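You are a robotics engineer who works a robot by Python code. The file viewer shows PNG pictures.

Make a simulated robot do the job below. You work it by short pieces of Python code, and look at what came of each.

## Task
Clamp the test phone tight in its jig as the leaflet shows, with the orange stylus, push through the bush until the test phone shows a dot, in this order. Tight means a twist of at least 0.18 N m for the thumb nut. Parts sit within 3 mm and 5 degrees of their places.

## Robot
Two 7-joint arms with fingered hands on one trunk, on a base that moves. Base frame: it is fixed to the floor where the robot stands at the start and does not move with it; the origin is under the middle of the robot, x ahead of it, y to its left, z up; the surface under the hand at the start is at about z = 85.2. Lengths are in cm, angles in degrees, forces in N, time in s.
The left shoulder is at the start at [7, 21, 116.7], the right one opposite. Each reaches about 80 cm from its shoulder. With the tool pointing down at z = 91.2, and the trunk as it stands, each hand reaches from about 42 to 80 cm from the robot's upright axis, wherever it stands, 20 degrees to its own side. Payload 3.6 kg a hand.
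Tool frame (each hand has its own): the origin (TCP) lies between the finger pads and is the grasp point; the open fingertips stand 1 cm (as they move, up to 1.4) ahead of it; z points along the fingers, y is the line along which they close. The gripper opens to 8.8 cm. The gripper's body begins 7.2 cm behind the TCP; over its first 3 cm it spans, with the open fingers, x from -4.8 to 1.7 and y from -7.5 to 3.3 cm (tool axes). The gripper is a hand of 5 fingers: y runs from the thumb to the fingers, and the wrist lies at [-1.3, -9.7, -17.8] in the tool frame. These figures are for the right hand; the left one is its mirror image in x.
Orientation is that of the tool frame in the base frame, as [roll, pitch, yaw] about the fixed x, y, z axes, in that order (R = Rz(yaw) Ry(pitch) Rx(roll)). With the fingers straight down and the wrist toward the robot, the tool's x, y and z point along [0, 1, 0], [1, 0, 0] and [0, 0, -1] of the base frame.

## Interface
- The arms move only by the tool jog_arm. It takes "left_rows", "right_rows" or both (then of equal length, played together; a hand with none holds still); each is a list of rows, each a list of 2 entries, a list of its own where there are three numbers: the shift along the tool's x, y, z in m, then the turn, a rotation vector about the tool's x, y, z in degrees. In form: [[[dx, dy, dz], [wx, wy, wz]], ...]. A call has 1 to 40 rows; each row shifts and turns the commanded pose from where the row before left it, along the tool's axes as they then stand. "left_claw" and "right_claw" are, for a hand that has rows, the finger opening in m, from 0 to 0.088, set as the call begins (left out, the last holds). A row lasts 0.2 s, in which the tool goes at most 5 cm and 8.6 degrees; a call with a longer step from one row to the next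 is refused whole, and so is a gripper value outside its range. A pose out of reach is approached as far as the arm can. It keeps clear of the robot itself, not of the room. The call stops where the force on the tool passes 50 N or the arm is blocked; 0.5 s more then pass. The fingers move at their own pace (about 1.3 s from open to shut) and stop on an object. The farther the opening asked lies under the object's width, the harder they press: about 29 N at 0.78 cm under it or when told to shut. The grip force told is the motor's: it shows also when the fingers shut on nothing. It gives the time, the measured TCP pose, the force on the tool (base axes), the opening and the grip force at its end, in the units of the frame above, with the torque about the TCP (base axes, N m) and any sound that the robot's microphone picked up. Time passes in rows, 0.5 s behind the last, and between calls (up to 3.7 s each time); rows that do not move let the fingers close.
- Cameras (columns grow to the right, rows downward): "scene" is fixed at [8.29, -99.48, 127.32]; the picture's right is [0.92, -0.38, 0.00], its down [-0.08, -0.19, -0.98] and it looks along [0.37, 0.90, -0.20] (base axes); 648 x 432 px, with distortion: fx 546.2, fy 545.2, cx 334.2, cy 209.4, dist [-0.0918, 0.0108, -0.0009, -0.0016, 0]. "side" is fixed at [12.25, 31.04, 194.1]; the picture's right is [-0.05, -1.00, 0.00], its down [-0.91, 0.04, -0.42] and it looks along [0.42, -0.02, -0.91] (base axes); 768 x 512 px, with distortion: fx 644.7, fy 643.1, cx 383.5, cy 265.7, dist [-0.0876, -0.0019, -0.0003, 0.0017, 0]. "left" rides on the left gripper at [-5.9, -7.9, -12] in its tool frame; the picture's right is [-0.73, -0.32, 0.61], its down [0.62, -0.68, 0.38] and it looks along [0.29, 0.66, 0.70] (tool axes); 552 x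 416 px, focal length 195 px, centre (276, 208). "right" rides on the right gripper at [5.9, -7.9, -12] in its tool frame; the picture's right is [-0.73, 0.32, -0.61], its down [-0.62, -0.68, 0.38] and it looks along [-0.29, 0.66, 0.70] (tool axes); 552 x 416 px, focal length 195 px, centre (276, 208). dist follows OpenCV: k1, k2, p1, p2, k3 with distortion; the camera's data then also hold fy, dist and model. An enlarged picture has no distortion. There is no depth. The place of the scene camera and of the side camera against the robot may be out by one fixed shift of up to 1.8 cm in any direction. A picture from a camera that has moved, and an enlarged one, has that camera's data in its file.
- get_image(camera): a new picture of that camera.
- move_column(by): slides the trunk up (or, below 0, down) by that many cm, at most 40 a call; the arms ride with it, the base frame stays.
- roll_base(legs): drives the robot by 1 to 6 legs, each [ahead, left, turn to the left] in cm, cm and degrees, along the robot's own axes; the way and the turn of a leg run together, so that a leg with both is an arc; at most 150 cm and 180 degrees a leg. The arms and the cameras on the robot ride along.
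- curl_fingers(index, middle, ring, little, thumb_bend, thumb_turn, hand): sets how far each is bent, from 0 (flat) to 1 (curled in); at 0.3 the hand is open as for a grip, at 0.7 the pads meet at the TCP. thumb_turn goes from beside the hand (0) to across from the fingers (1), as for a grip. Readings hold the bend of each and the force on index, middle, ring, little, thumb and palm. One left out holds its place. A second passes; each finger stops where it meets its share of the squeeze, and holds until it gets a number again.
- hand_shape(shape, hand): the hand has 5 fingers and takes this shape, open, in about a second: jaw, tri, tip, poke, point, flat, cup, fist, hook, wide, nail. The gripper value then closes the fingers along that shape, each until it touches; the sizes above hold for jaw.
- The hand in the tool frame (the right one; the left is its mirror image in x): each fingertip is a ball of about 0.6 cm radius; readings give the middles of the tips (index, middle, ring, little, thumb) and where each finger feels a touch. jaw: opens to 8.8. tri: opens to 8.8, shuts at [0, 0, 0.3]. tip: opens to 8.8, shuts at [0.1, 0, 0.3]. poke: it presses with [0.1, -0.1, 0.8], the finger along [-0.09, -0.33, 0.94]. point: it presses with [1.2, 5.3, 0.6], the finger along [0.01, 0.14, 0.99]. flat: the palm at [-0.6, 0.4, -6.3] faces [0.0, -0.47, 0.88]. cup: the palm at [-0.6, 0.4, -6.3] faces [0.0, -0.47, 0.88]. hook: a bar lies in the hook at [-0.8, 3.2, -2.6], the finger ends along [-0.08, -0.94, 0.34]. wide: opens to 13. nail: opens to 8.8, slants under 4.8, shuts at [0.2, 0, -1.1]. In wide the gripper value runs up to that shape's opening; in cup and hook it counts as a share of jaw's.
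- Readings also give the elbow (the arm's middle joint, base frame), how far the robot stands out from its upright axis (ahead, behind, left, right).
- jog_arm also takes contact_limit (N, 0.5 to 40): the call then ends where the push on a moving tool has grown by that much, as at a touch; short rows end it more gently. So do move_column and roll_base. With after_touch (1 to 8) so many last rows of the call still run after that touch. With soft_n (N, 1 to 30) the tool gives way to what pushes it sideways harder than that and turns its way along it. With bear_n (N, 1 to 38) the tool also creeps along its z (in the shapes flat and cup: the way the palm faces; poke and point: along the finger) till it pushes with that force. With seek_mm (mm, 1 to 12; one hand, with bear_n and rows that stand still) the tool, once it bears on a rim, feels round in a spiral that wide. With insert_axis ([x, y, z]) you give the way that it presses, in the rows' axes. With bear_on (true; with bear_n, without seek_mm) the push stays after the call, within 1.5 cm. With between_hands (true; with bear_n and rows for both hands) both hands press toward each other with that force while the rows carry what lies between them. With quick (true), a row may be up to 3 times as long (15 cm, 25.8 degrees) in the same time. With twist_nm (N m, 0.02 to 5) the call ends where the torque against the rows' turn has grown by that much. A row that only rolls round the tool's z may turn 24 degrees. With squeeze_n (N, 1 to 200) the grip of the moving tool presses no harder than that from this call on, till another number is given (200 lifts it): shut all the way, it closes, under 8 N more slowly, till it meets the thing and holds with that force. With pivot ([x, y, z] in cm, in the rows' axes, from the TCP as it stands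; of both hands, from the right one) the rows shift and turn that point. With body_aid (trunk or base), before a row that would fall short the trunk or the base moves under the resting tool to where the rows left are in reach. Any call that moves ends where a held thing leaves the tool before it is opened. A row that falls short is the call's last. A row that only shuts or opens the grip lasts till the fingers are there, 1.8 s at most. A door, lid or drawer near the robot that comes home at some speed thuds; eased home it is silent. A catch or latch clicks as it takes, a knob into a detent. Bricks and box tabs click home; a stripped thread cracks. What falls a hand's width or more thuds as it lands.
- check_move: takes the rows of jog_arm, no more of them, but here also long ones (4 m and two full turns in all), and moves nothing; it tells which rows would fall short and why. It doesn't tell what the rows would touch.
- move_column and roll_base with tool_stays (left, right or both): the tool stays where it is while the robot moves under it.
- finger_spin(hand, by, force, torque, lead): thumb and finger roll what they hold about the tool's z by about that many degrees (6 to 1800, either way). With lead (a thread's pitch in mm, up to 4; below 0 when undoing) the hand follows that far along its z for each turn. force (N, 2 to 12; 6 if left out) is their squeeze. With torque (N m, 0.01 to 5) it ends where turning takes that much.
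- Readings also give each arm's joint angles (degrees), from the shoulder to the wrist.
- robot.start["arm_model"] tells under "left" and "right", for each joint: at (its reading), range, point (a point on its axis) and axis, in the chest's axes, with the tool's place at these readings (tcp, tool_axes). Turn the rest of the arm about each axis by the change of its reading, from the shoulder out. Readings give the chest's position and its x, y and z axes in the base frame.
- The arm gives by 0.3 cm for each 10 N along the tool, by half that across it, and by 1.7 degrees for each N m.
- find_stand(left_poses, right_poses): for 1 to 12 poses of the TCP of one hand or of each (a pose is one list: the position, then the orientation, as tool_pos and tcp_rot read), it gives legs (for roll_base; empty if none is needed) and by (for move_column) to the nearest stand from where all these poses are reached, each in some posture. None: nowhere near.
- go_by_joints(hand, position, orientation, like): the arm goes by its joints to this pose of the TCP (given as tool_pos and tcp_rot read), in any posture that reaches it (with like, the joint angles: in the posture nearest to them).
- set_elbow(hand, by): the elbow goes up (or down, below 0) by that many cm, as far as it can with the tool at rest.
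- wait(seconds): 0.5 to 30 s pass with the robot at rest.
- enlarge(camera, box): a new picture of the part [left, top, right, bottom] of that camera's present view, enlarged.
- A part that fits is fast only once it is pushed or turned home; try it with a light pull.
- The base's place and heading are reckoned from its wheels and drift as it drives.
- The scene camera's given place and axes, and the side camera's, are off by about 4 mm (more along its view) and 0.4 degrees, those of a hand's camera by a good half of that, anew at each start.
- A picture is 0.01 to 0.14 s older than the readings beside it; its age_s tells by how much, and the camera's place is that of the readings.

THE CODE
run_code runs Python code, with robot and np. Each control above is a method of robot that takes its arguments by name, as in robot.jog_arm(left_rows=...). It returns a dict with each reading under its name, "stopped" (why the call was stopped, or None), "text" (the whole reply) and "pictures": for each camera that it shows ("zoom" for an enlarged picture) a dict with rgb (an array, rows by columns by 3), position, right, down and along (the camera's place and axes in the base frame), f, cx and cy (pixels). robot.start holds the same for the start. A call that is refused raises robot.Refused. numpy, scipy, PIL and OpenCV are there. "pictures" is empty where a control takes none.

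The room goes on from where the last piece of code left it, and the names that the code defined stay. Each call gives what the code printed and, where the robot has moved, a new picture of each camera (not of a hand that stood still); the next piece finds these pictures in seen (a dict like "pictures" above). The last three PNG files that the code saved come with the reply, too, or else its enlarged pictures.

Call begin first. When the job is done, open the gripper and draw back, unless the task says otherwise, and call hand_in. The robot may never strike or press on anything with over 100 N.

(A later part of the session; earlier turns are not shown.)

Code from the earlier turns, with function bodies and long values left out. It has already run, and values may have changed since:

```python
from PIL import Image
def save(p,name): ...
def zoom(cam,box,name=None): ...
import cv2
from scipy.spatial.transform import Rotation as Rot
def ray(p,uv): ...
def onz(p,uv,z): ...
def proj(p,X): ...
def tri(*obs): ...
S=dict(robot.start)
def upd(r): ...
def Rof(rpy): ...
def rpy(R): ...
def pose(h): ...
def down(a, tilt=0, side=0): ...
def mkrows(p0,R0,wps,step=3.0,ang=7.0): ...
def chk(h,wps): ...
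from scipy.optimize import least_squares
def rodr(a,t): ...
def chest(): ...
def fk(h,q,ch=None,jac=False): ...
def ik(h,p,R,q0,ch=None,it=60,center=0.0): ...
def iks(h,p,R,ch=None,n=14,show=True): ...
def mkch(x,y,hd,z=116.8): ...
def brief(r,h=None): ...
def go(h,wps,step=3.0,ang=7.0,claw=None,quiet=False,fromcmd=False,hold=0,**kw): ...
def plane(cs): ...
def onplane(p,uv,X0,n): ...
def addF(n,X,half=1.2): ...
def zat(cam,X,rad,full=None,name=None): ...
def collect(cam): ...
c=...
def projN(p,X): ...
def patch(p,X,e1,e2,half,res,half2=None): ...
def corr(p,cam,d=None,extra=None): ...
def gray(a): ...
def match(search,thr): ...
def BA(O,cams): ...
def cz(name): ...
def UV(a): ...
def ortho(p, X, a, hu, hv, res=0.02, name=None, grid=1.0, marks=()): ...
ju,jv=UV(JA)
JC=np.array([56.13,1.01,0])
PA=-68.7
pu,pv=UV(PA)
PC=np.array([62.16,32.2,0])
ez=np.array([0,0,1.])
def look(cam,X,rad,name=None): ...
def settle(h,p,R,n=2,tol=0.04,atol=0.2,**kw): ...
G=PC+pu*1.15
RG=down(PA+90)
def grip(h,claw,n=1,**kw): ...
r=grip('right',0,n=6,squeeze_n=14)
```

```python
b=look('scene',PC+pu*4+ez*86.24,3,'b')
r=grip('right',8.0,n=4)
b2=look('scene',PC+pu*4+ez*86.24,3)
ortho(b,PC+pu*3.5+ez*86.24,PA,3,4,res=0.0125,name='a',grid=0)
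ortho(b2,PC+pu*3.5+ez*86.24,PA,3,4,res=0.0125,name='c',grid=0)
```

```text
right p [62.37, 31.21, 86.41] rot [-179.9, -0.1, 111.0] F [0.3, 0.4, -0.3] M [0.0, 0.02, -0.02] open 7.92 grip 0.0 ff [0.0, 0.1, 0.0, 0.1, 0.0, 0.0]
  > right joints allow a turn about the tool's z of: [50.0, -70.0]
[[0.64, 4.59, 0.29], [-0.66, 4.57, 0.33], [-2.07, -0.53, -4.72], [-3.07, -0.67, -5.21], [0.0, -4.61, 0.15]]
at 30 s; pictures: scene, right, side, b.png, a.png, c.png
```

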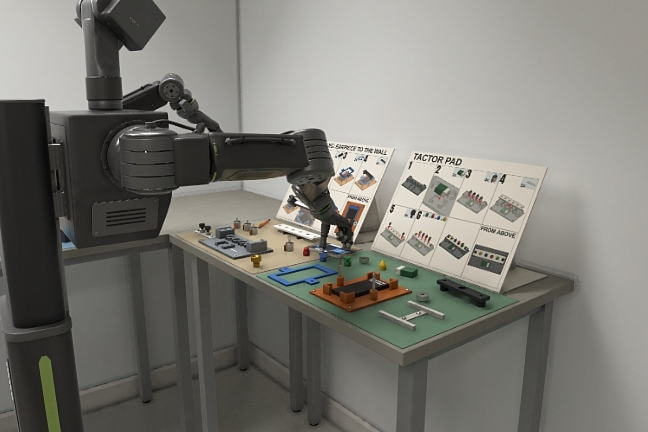

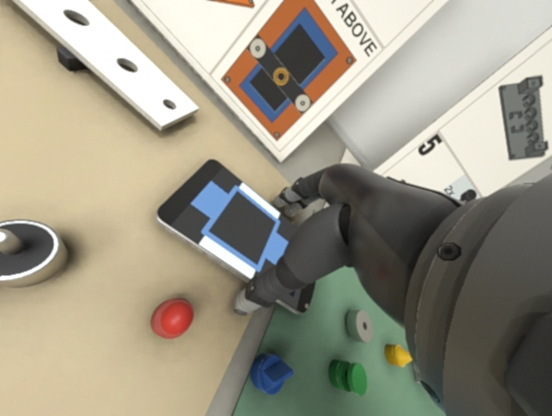

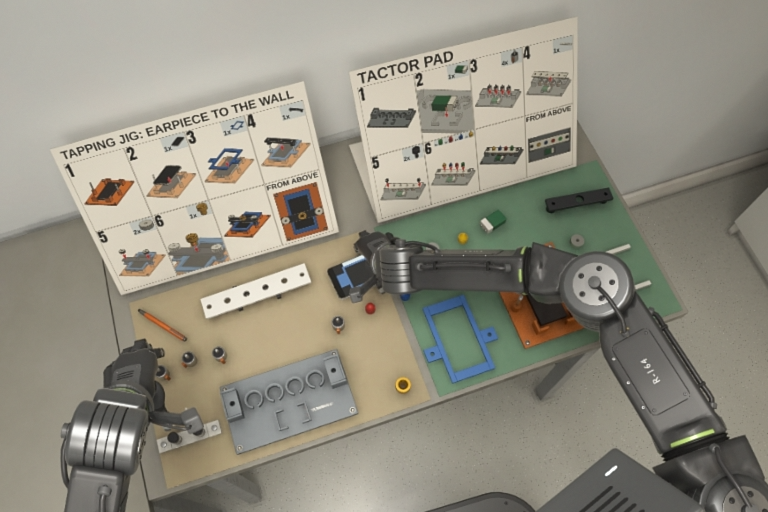

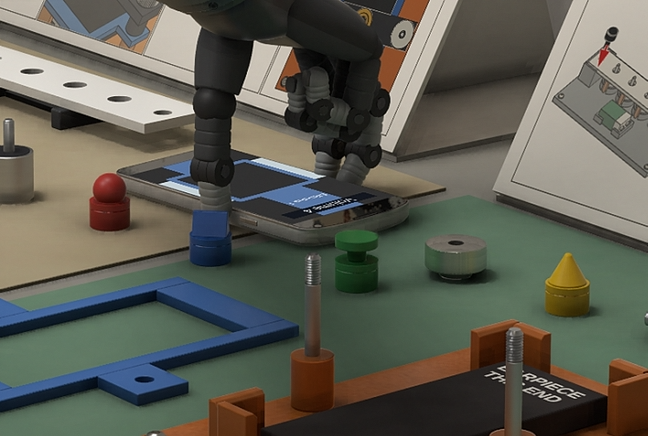

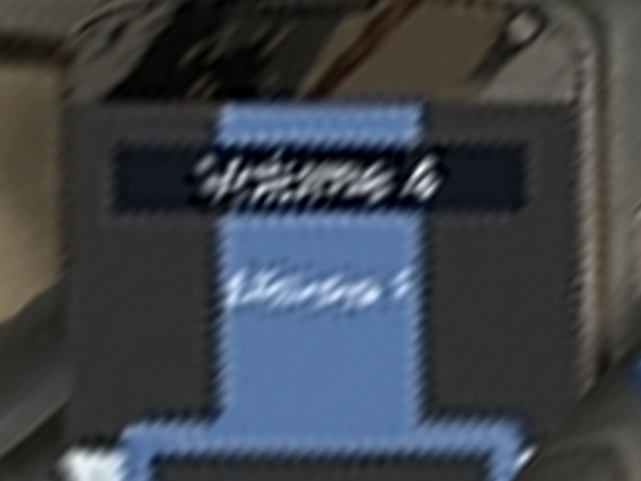

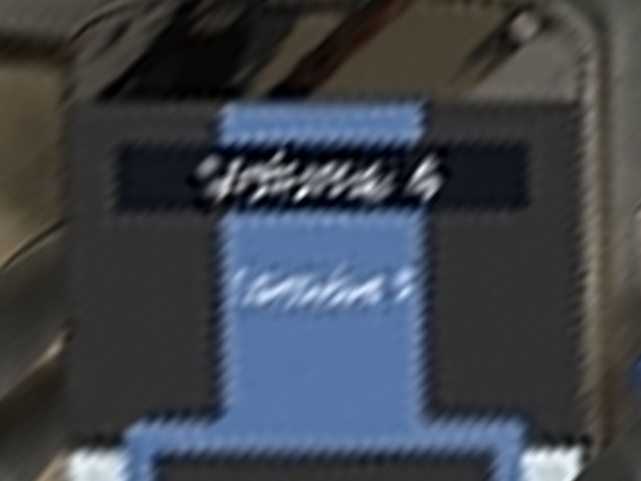

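```python
go('right',(G+ez*90,RG),step=1.5)
go('right',(G+ez*94+pu*5,RG),step=2.5)
a=look('right',PC+ez*86,6); 
ortho(a,PC+ez*86.24,PA,7.5,5,name='a')
b=look('right',PC+pu*2+pv*3.4+ez*86,2.5,'b')
```

```text
right p [62.71, 31.2, 89.98] rot [-179.9, -0.1, 111.6] F [0.2, -0.7, 0.7] M [0.02, 0.01, -0.02] open 7.92 grip 0.1 ff [0.0, 0.1, 0.0, 0.0, 0.1, 0.0]
  > right joints allow a turn about the tool's z of: [50.0, -70.0]
right p [64.16, 26.41, 94.09] rot [179.9, -0.1, 111.2] F [0.0, 0.4, 0.3] M [0.03, -0.01, -0.01] open 7.92 grip 0.1 ff [0.0, 0.1, 0.0, 0.1, 0.0, 0.0]
  > right joints allow a turn about the tool's z of: [60.0, -80.0]
at 32 s; pictures: scene, right, side, a.png, b.png
```

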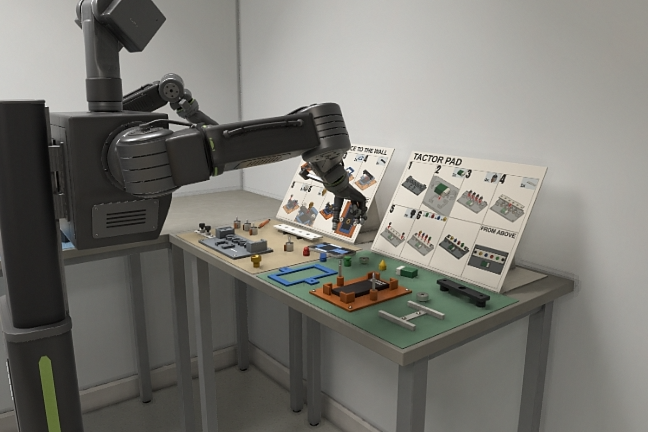

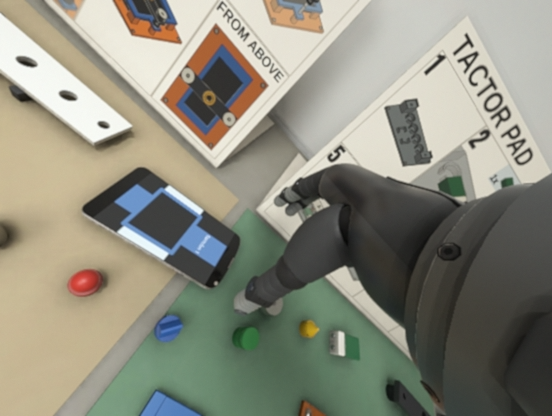

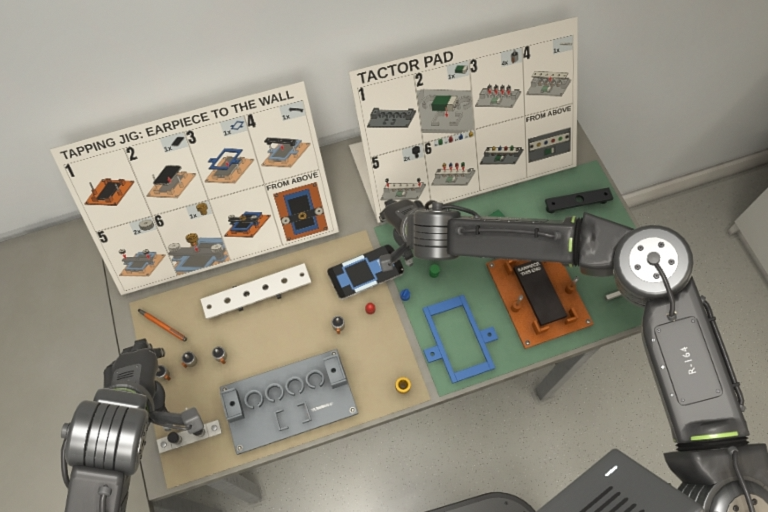

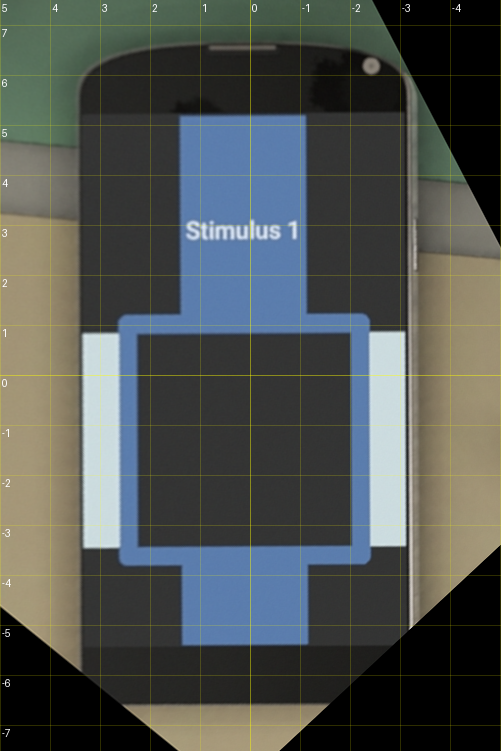

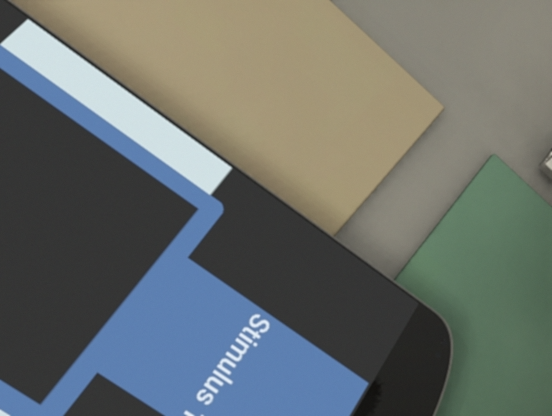

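```python
PC=PC+pv*0.14; PA=-68.5; pu,pv=UV(PA); G=PC-pu*3.35; RG=down(PA+90)
go('right',[(G+ez*92,RG),(G+ez*89,RG)],step=2,quiet=True); settle('right',G+ez*89,RG,n=1)
go('right',(G+ez*86.42,RG),step=0.4,contact_limit=3)
a=look('right',G+ez*86,5,'a'); b=look('scene',G+ez*87,6,'b')
```

```text
settled [61.12 35.38 88.95] err [ 0.06  0.01 -0.05] [-0.11 -0.26  0.  ]
right p [60.73, 35.35, 86.42] rot [-179.8, -0.1, 111.6] F [-0.7, 0.2, -0.6] M [0.02, 0.01, 0.0] open 7.92 grip 0.1 ff [0.0, 0.0, 0.0, 0.0, 0.0, 0.0]
  > right joints allow a turn about the tool's z of: [40.0, -70.0]
at 36 s; pictures: scene, right, side, a.png, b.png
```

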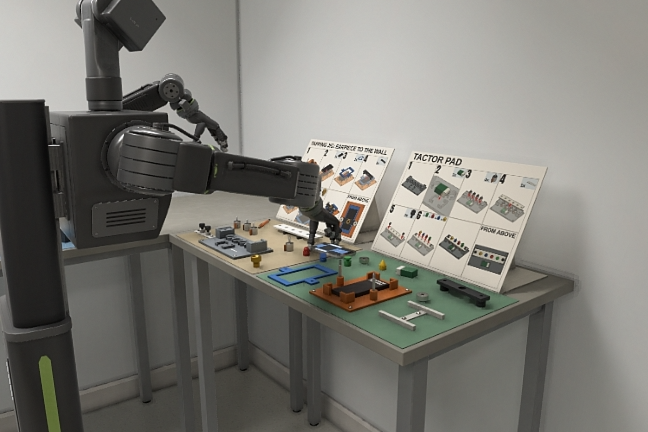

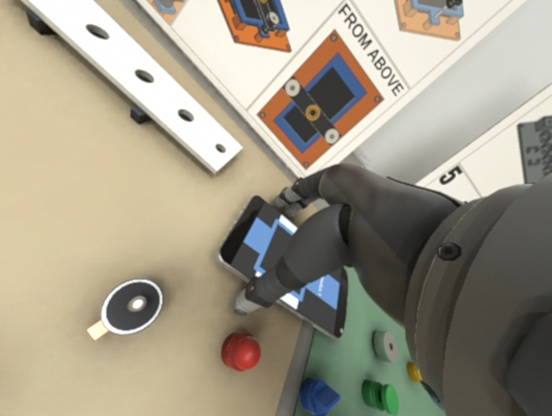

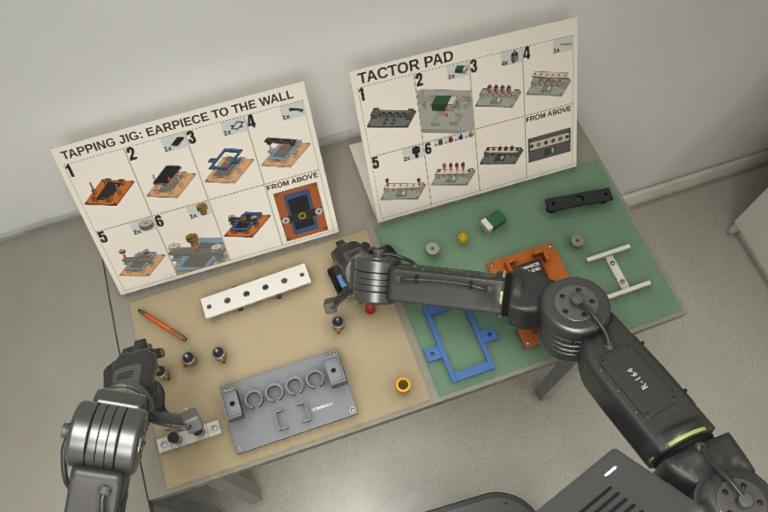

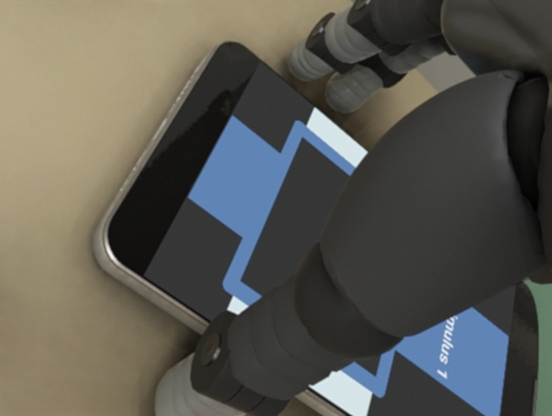

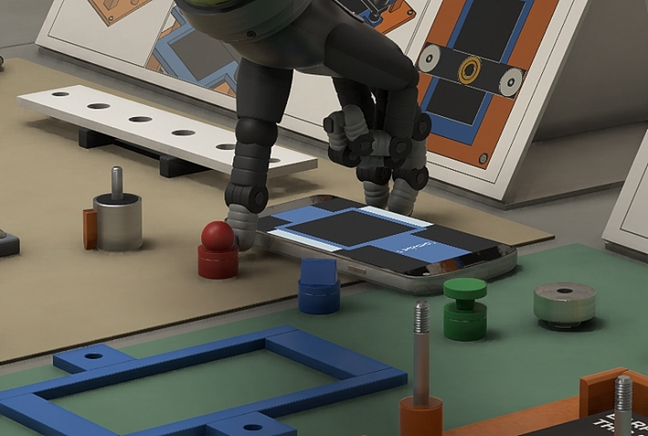

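```python
r=go('right',(G+ez*86.28+np.array([-0.1,0,0]),RG),quiet=True); print(pose('right')[0],G)
r=grip('right',0,n=6,squeeze_n=22)
p0,R0=pose('right')
r=go('right',(p0+ez*1.2,R0),step=0.3); print(r['right_fingertips'])
a=look('right',G+ez*87,5,'a'); b=look('scene',PC+ez*87,6,'b')
```

```text
[60.89 35.42 86.28] [61.06 35.37  0.  ]
right p [60.9, 35.42, 86.28] rot [-179.8, -0.1, 111.6] F [-0.5, -0.3, 0.7] M [-0.01, -0.02, -0.02] open 5.9 grip 22.0 ff [10.8, 10.2, 0.0, 0.0, 21.0, 0.1]
  > right joints allow a turn about the tool's z of: [30.0, -70.0]
[[0.82, 3.61, 0.34], [-0.65, 3.61, 0.37], [-2.04, -0.63, -5.41], [-2.97, -0.58, -5.91], [0.02, -3.64, 0.23]]
right p [60.99, 35.23, 87.35] rot [-179.8, -0.2, 111.6] F [-0.3, -0.4, -1.6] M [0.02, -0.01, -0.01] open 5.91 grip 21.8 ff [11.1, 9.7, 0.0, 0.0, 20.9, 0.0]
  > right joints allow a turn about the tool's z of: [40.0, -70.0]
[[0.82, 3.61, 0.34], [-0.65, 3.61, 0.37], [-2.13, -0.46, -5.49], [-3.12, -0.43, -5.96], [0.08, -3.71, 0.4]]
at 41 s; pictures: scene, right, side, a.png, b.png
```

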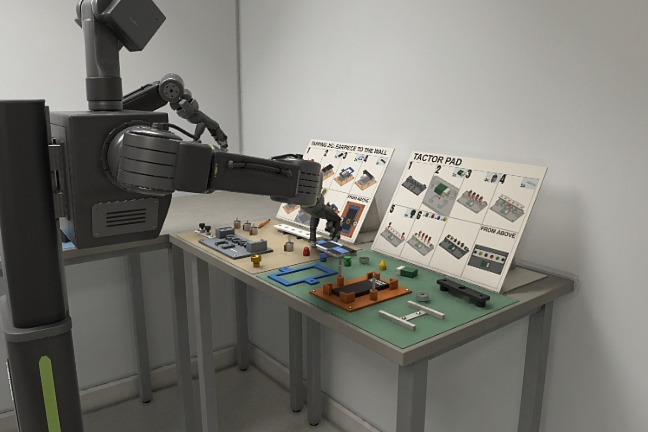

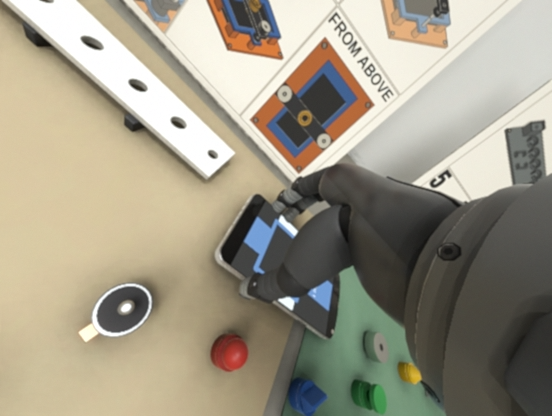

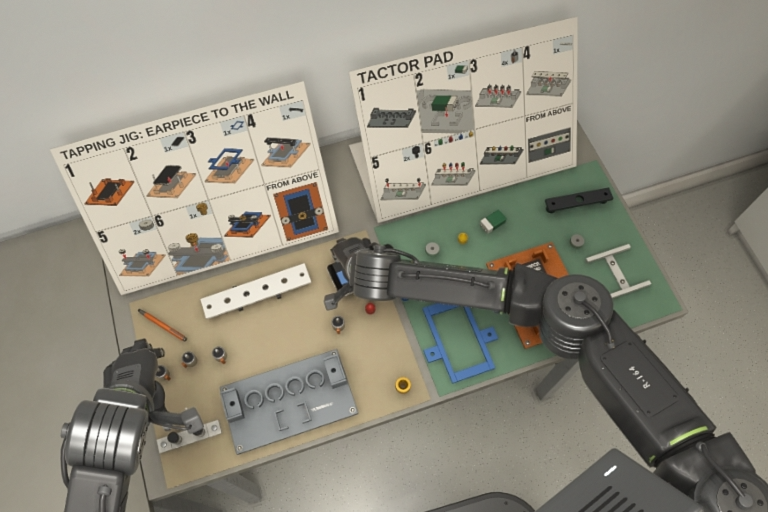

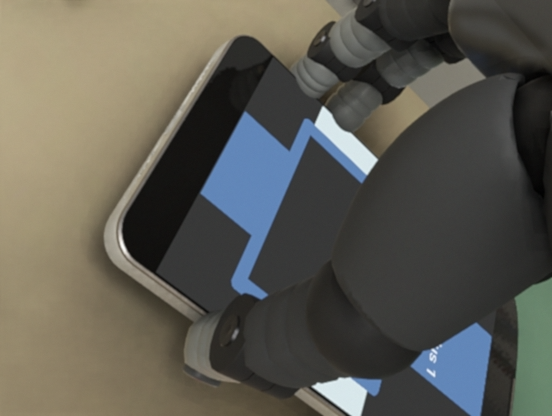

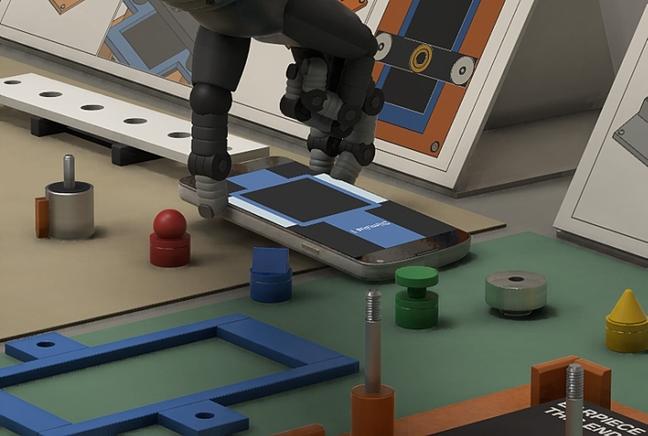

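```python
r=go('right',(p0+ez*2.2,R0),step=0.3,hold=4); print(r['right_fingertips'])
a=look('right',G+ez*87,8,'a'); b=look('scene',PC+ez*87,6,'b')
```

```text
right p [60.91, 35.52, 88.57] rot [-179.9, 0.1, 111.6] F [0.0, -0.3, -1.5] M [0.04, 0.04, -0.02] open 5.91 grip 22.3 ff [11.1, 9.7, 0.0, 0.0, 21.0, 0.1]
  > right joints allow a turn about the tool's z of: [40.0, -70.0]
[[0.82, 3.61, 0.34], [-0.65, 3.61, 0.37], [-2.13, -0.46, -5.49], [-3.12, -0.43, -5.96], [0.08, -3.71, 0.4]]
at 42 s; pictures: scene, right, side, a.png, b.png
```

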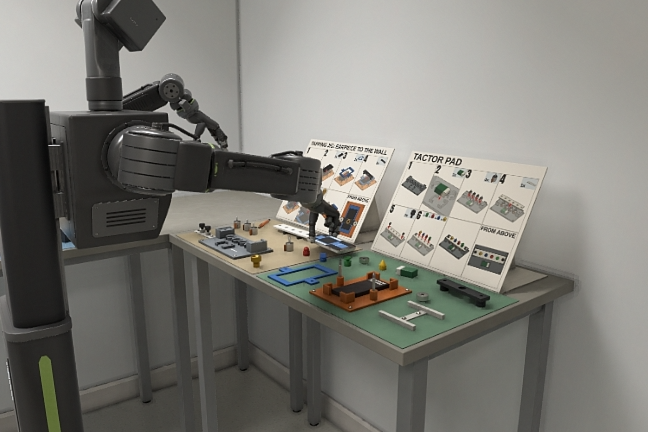

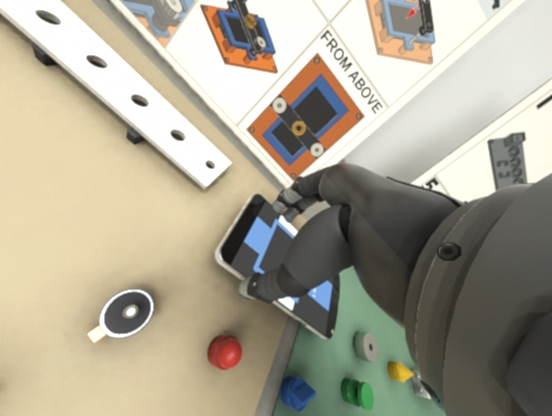

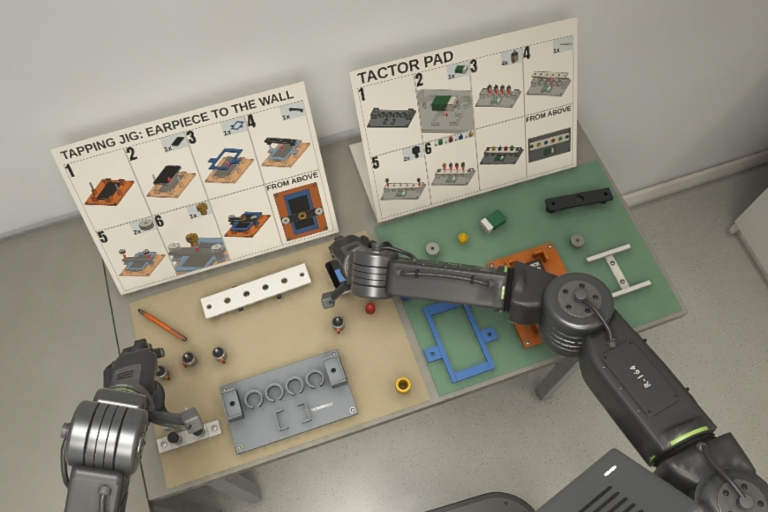

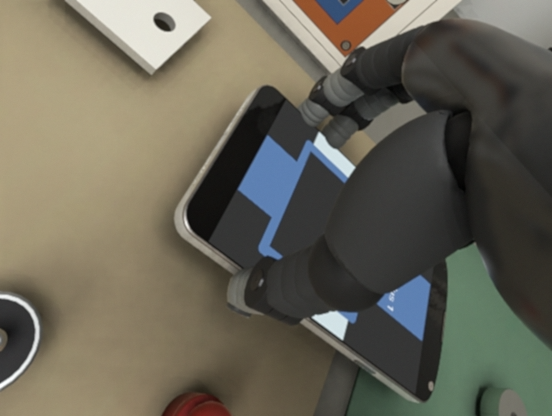

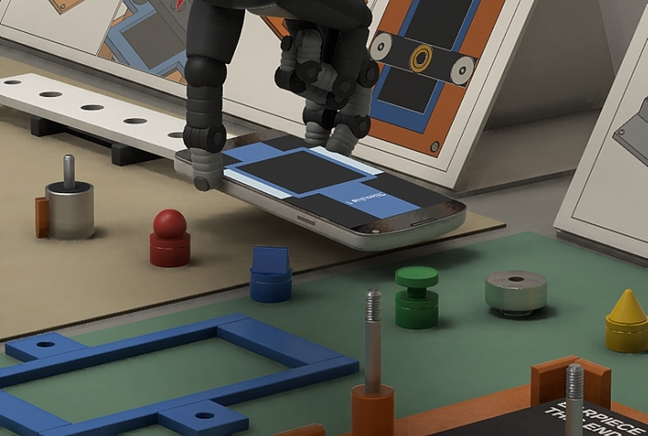

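```python
PHREF=cz('ph_s'); u0,v0=UV(-68.7); PH0=(np.array([62.16,32.2,86.24]),np.c_[u0,v0,ez])
PHP=[(-5.28,1.27),(-5.28,-1.27),(5.28,1.27),(5.28,-1.27),(1.05,2.35),(1.05,-2.35),(-3.5,2.35),(-3.5,-2.35),(2.9,0.5),(2.9,-0.6),(1.2,1.27),(1.2,-1.27),(-3.7,1.27),(-3.7,-1.27)]
def ncc(I,T):
    C=cv2.matchTemplate(I,T,cv2.TM_CCOEFF_NORMED); _,mx,_,(a,b)=cv2.minMaxLoc(C)
    if a in(0,C.shape[1]-1) or b in (0,C.shape[0]-1): return 0,0,0
    da=0.5*(C[b,a-1]-C[b,a+1])/(C[b,a-1]-2*mx+C[b,a+1]);db=0.5*(C[b-1,a]-C[b+1,a])/(C[b-1,a]-2*mx+C[b+1,a])
    return mx,a+da-(C.shape[1]-1)/2,b+db-(C.shape[0]-1)/2
def fitpose(obs,T,prior=(1.,10.)):
    def mk(x): return T[0]+x[:3],Rot.from_rotvec(x[3:],degrees=True).as_matrix()@T[1]
    def res(x):
        t,R=mk(x);o=[]
        for p,Xl,uv in obs:
            X=t+R@np.array(Xl); zz=(X-p['position'])@p['along']; o+=list((projN(p,X)-uv)*zz/p['f']/0.02)
        return np.r_[o,x[:3]/prior[0],x[3:]/prior[1]]
    s=least_squares(res,np.zeros(6),loss='cauchy'); 
    return mk(s.x),np.linalg.norm(s.fun[:-6].reshape(-1,2),axis=1)*0.02
def track(views,T,REF=None,T0=None,PP=None,half=0.55,searches=(0.7,0.3,0.2),thr=0.88):
    REF=REF or PHREF;T0=T0 or PH0;PP=PP or PHP;res=0.02
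    for s in searches:
        obs=[]
        for uv in PP:
            Xl=np.array([uv[0],uv[1],0.])
            Tm=cv2.GaussianBlur(gray(patch(REF,T0[0]+T0[1]@Xl,T0[1][:,0],T0[1][:,1],half,res)),(0,0),2)
            for p in views:
                if p is None: continue
                X=T[0]+T[1]@Xl
                I=cv2.GaussianBlur(gray(patch(p,X,T[1][:,0],T[1][:,1],half+s,res)),(0,0),2)
                mx,a,b=ncc(I,Tm)
                if mx>thr: obs.append((p,Xl,projN(p,X+T[1][:,0]*a*res+T[1][:,1]*b*res)))
        T,e=fitpose(obs,T)
    print('n',[sum(o[0] is p for o in obs) for p in views],'med err',np.median(e).round(3),'pos',T[0],'rpy',rpy(T[1]))
    return T
def rel(h,T):
    p,R=pose(h); return R.T@(T[0]-p),R.T@T[1]
def absT(h,Tr):
    p,R=pose(h); return p+R@Tr[0],R@Tr[1]
def toolfor(T,Tr):
    R=T[1]@Tr[1].T; return T[0]-R@Tr[0],R
T=(PC+ez*(86.24+2.3-0.3),Rot.from_euler('xyz',[0,5.5,PA],degrees=True).as_matrix())
T=track([a,b],T); TR=rel('right',T); print(TR[0],rpy(TR[1]))
upd(robot.wait(seconds=4))
a=look('right',G+ez*87,8); b=look('scene',PC+ez*87,6)
T=track([a,b],T); TR=rel('right',T); print(TR[0],rpy(TR[1]))
Image.fromarray(np.hstack([patch(p,T[0],-T[1][:,1],-T[1][:,0],4,0.025,7.5) for p in (a,b)])).save('a.png')
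```

```text
n [8, 13] med err 0.008 pos [62.16 32.49 88.12] rpy [  0.24   5.52 -68.4 ]
[-3.28  0.05  0.46] [-179.66   -5.62  180.  ]
n [8, 13] med err 0.009 pos [62.16 32.49 88.11] rpy [  0.24   5.52 -68.41]
[-3.28  0.05  0.46] [-179.66   -5.62 -180.  ]
at 46 s; pictures: scene, side, a.png
```

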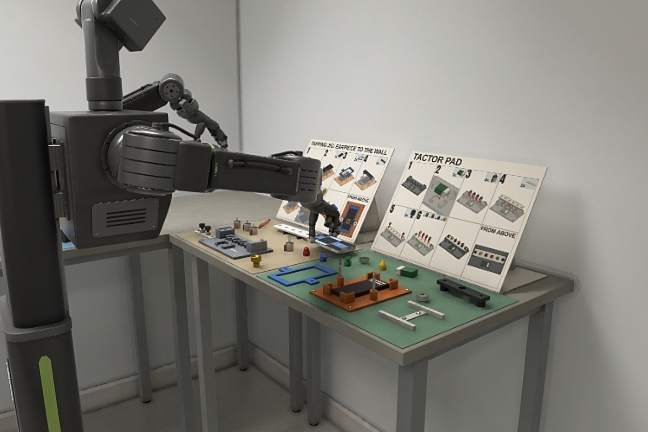

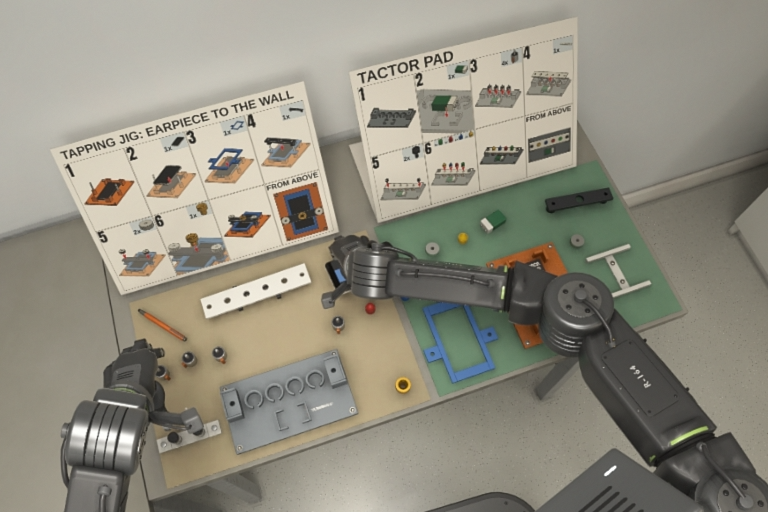

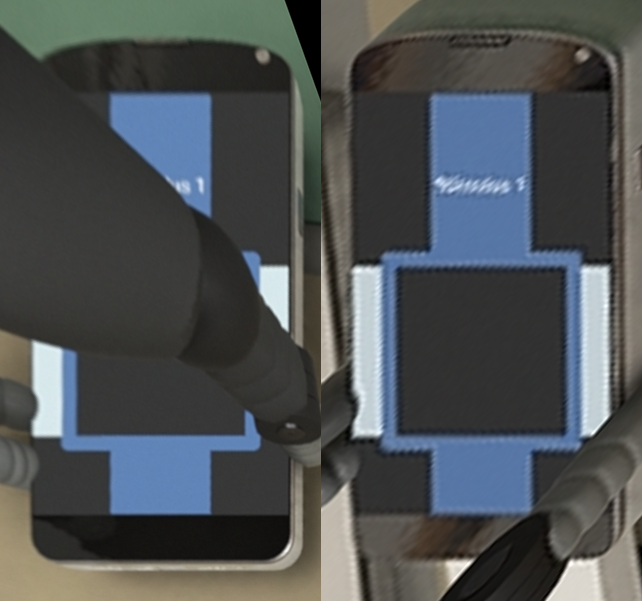

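```python
RJ=np.c_[ju,jv,ez]
def phT(dz): return toolfor((JC+ez*(87.85+dz),RJ),TR)
p1,R1=pose('right')
Rlev=toolfor((T[0],Rot.from_euler('z',PA,degrees=True).as_matrix()),TR)[1]
W=[(p1+ez*3,R1),(p1+np.array([-2,-2,7.5]),Rlev),phT(8)]
chk('right',W+[phT(0)])
```

```text
every row is in reach
right fingertips at the last pose, as now bent (base frame): [[51.2, 3.3, 87.4], [52.7, 3.7, 87.6], [54.5, 0.1, 93.5], [55.4, 0.4, 94.0], [53.9, -3.5, 87.5]]
at 46 s; pictures: scene, side
```

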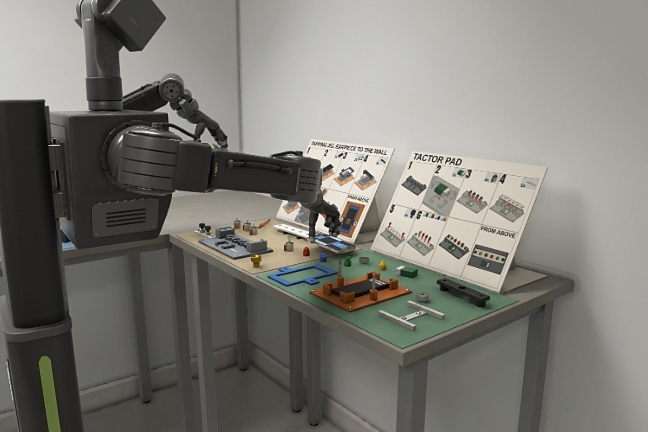

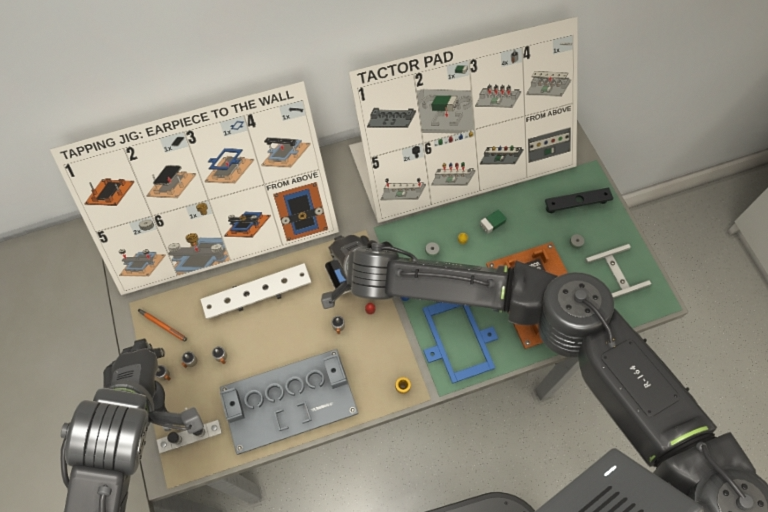

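```python
r=go('right',W,step=1.2,ang=3.5); print(r['right_joint angles'],r['right_elbow'])
def phmeas():
    global T,TR,a,b,c
    T=absT('right',TR)
    a=look('right',T[0],8); b=look('scene',T[0],7); c=look('side',T[0],7)
    T=track([a,b,c],T); TR=rel('right',T); print('in hand',TR[0],rpy(TR[1]))
    d=T[0]-JC; print('vs jig u,v,z',round(d@ju,3),round(d@jv,3),round(d[2],3),'ang',rpy(RJ.T@T[1]))
phmeas()
save(c,'a.png')
```

```text
right p [52.95, -0.13, 96.03] rot [179.9, 5.7, -164.4] F [-0.3, -0.5, -2.0] M [0.01, 0.03, 0.03] open 5.92 grip 22.0 ff [10.6, 9.7, 0.1, 0.0, 20.4, 0.0]
  > right joints allow a turn about the tool's z of: [200.0, -70.0]
[86.4, 66.2, -89.8, 106.4, 116.8, -62.1, -62.5] [35.33, -31.26, 115.62]
n [8, 0, 7] med err 0.019 pos [56.38  0.8  95.45] rpy [ 0.43  4.29 15.57]
in hand [-3.48 -0.03  0.93] [-179.68   -9.99 -179.95]
vs jig u,v,z 0.186 -0.269 95.452 ang [ 0.43  4.29 -0.56]
at 54 s; pictures: scene, right, side, a.png
```

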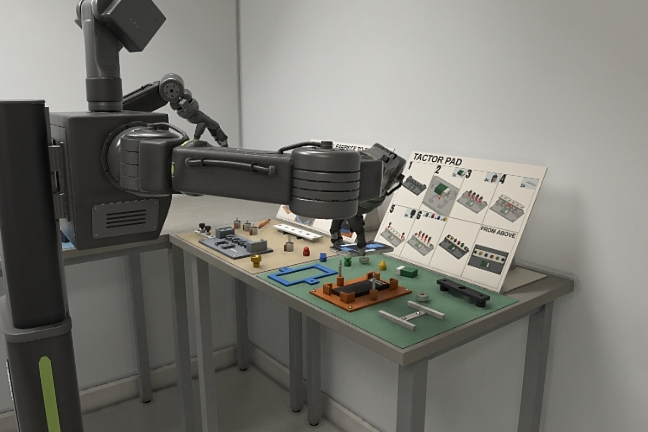

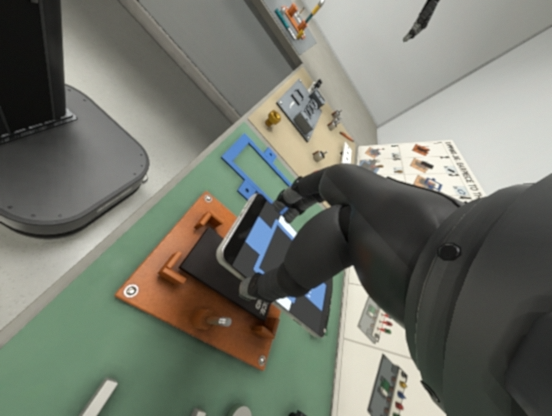

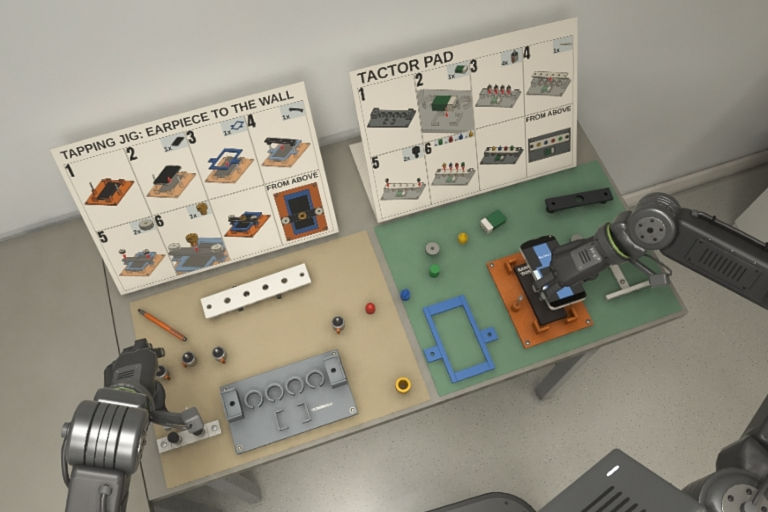

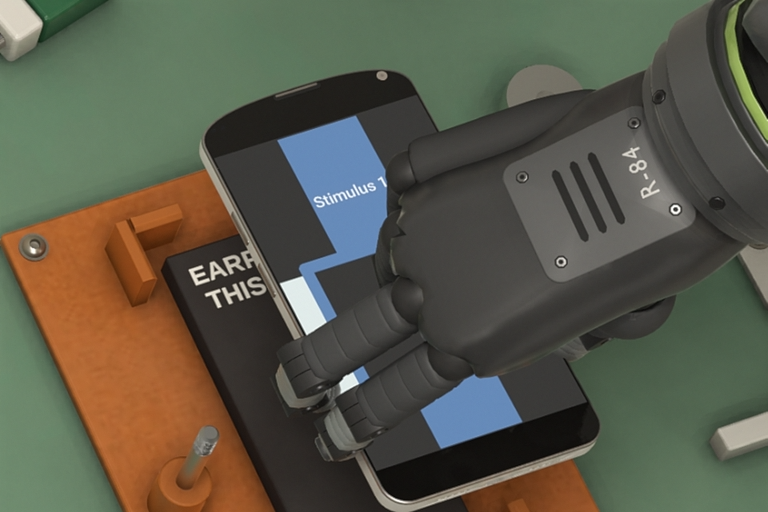

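```python
print('tips in phone frame',[(TR[1].T@(np.array(t)-TR[0])) for t in S['right_fingertips']])
def phT(dz,pitch=1.0,du=0,dv=0): return toolfor((JC+ju*du+jv*dv+ez*(87.85+dz),RJ@Rot.from_euler('y',pitch,degrees=True).as_matrix()),TR)
r=go('right',[phT(6.5)],step=0.5,ang=1,quiet=True)
phmeas()
r=go('right',[phT(5.5),phT(1.9)],step=0.4,ang=1,contact_limit=4)
phmeas(); save(c,'a.png'); save(b,'b.png'); save(a,'c.png')
```

```text
tips in phone frame [array([-4.34,  3.63, -0.19]), array([-2.86,  3.68,  0.03]), array([-2.45, -0.4 ,  6.09]), array([-1.55, -0.37,  6.72]), array([-3.57, -3.72,  0.04])]
n [6, 8, 7] med err 0.023 pos [55.91  1.1  94.44] rpy [-0.66  0.73 16.81]
in hand [-3.33 -0.03  0.72] [179.66  -9.63 179.84]
vs jig u,v,z -0.187 0.146 94.445 ang [-0.66  0.73  0.68]
right p [52.92, 0.11, 89.91] rot [-180.0, 9.0, -164.4] F [0.2, -0.1, -1.9] M [-0.03, 0.07, -0.02] open 5.93 grip 22.1 ff [10.4, 10.8, 0.1, 0.0, 21.2, 0.1]
  > right joints allow a turn about the tool's z of: [110.0, -140.0]
n [8, 6, 7] med err 0.02 pos [56.29  1.01 89.63] rpy [ 0.76  0.86 16.  ]
in hand [-3.4  -0.04  0.82] [-179.18   -9.86  179.59]
vs jig u,v,z 0.151 -0.048 89.633 ang [ 0.76  0.86 -0.13]
at 59 s; pictures: scene, right, side, a.png, b.png, c.png
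```

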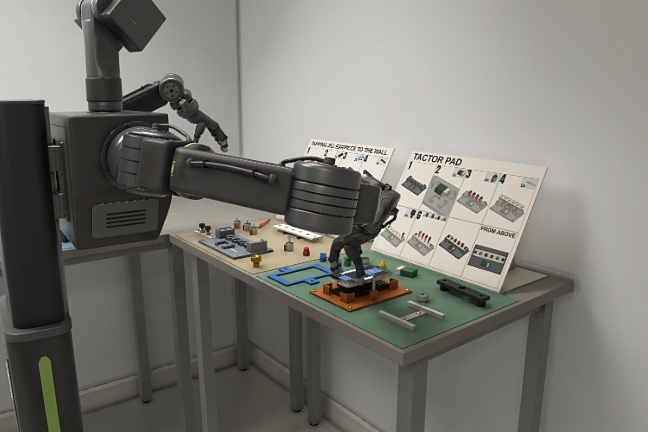

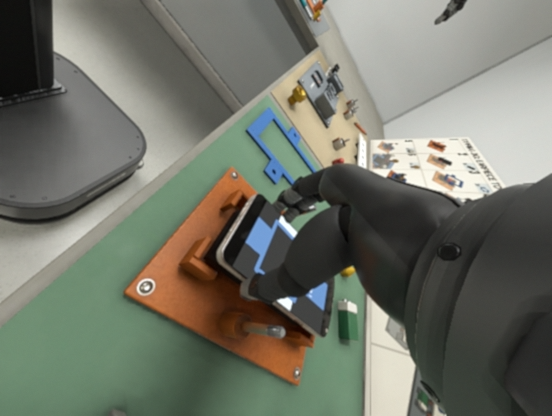

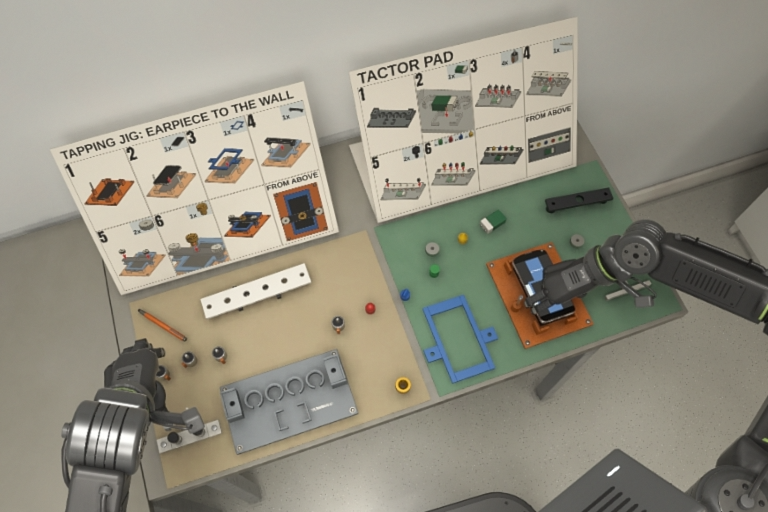

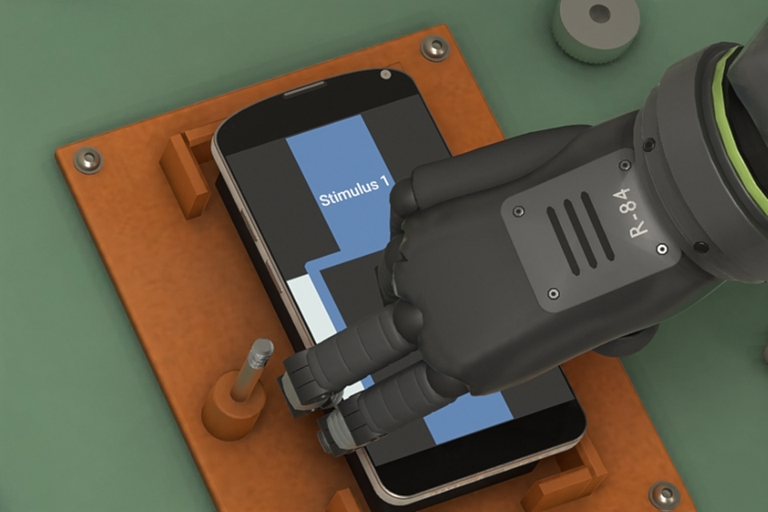

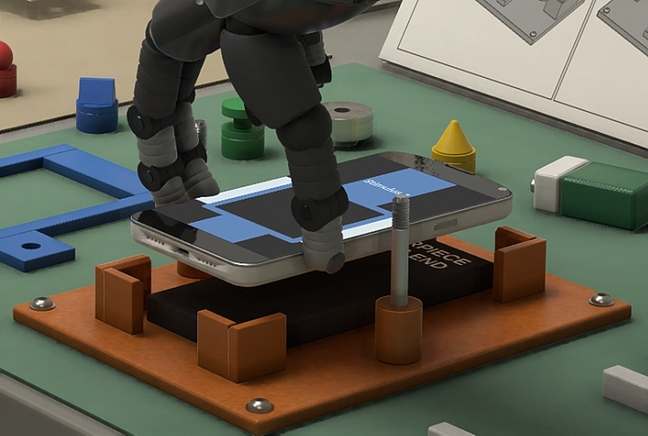

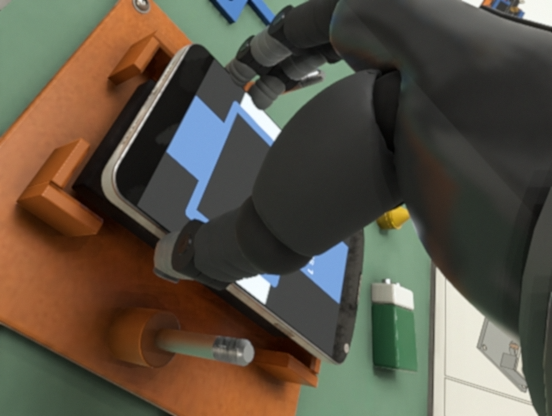

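```python
def nudge(h,dp=(0,0,0),drv=(0,0,0),about=None,step=0.5,ang=2.0,hold=0,quiet=False,claw=None,**kw):
    p0,R0=pose(h); dR=Rot.from_rotvec(np.array(drv,float),degrees=True).as_matrix()
    c0=p0 if about is None else np.array(about,float)
    return go(h,(c0+np.array(dp,float)+dR@(p0-c0),dR@R0),step=step,ang=ang,hold=hold,quiet=quiet,claw=claw,**kw)
def phmeas():
    global T,a,b,c
    T=absT('right',TR)
    b=look('scene',T[0],7); c=look('side',T[0],7)
    T=track([b,c],T,thr=0.85)
    d=T[0]-JC; print('vs jig u,v,z',round(d@ju,3),round(d@jv,3),round(d[2],3),'ang',rpy(RJ.T@T[1]))
def phfix(z,pitch=0.7,**kw):
    Rt=RJ@Rot.from_euler('y',pitch,degrees=True).as_matrix()
    return nudge('right',JC+ez*z-T[0],Rot.from_matrix(Rt@T[1].T).as_rotvec(degrees=True),about=T[0],**kw)
phmeas()
r=phfix(89.0,step=0.15,contact_limit=3)
phmeas(); save(c,'a.png'); save(b,'b.png')
```

```text
n [7, 7] med err 0.006 pos [56.28  1.01 89.69] rpy [ 0.14  0.5  16.16]
vs jig u,v,z 0.145 -0.041 89.685 ang [0.14 0.5  0.03]
right p [52.73, 0.04, 89.08] rot [-179.9, 8.8, -164.3] F [-0.3, 0.3, -1.9] M [-0.02, 0.08, 0.01] open 6.02 grip 22.8 ff [10.3, 10.1, 0.0, 0.0, 20.4, 0.1]
  > right joints allow a turn about the tool's z of: [110.0, -140.0]
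n [8, 7] med err 0.004 pos [56.04  1.   88.96] rpy [ 0.33  0.82 15.72]
vs jig u,v,z -0.092 0.017 88.959 ang [ 0.33  0.82 -0.41]
at 60 s; pictures: scene, right, side, a.png, b.png
```

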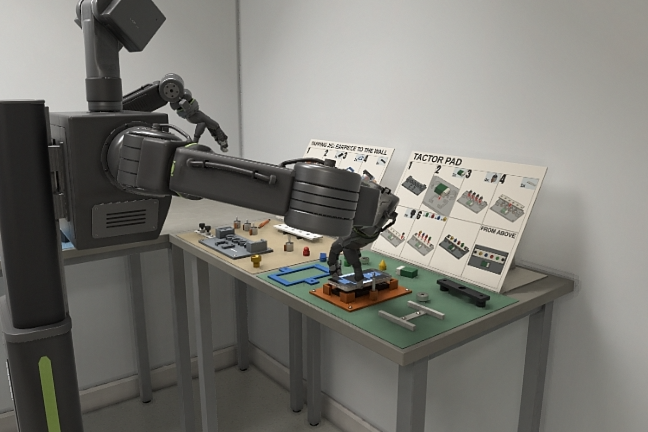

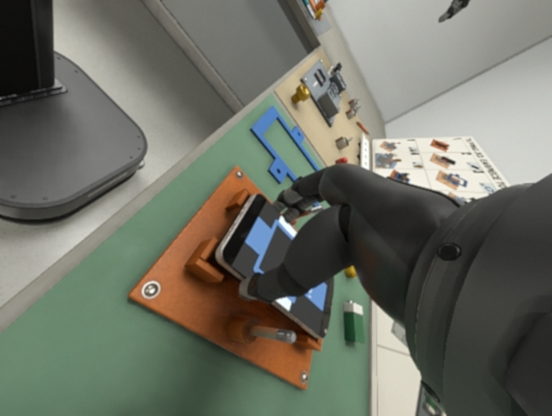

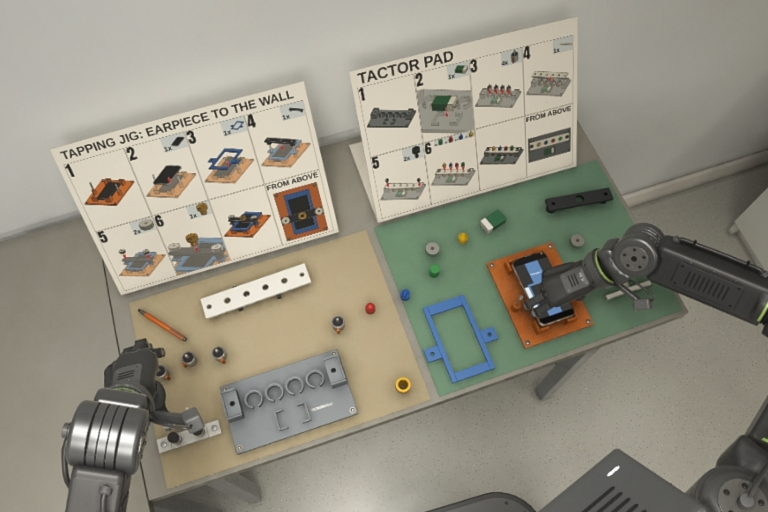

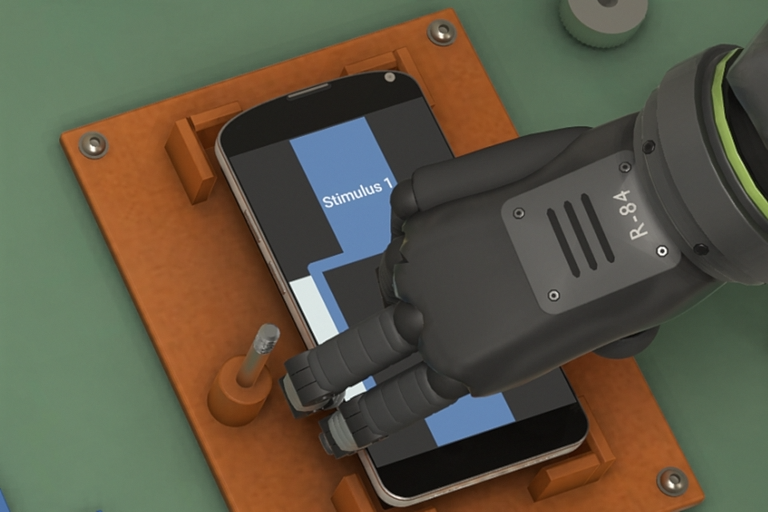

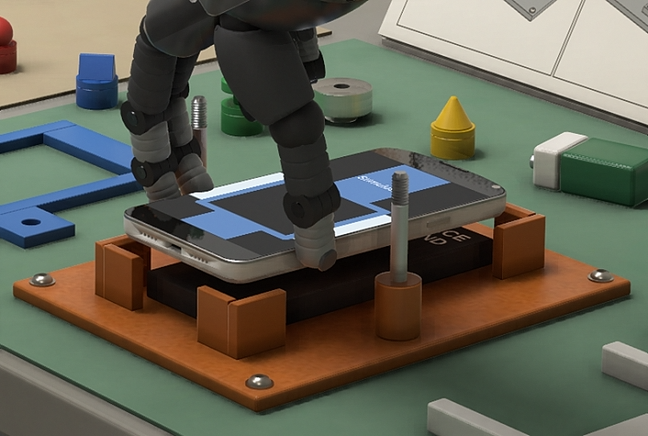

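```python
r=nudge('right',ju*0.05-ez*1.3,(0,0,0.2),about=T[0],step=0.08,contact_limit=4)
phmeas(); save(c,'a.png'); save(b,'b.png')
```

```text
right p [52.75, 0.08, 87.88] rot [-179.9, 8.9, -164.3] F [0.6, -0.5, 2.6] M [-0.07, 0.05, 0.0] open 6.04 grip 21.6 ff [9.9, 10.2, 0.0, 0.1, 20.7, 0.0]
  > right joints allow a turn about the tool's z of: [110.0, -150.0]
n [8, 7] med err 0.007 pos [56.09  1.05 87.83] rpy [-0.04  0.05 15.87]
vs jig u,v,z -0.028 0.046 87.835 ang [-0.04  0.05 -0.26]
at 64 s; pictures: scene, right, side, a.png, b.png
```

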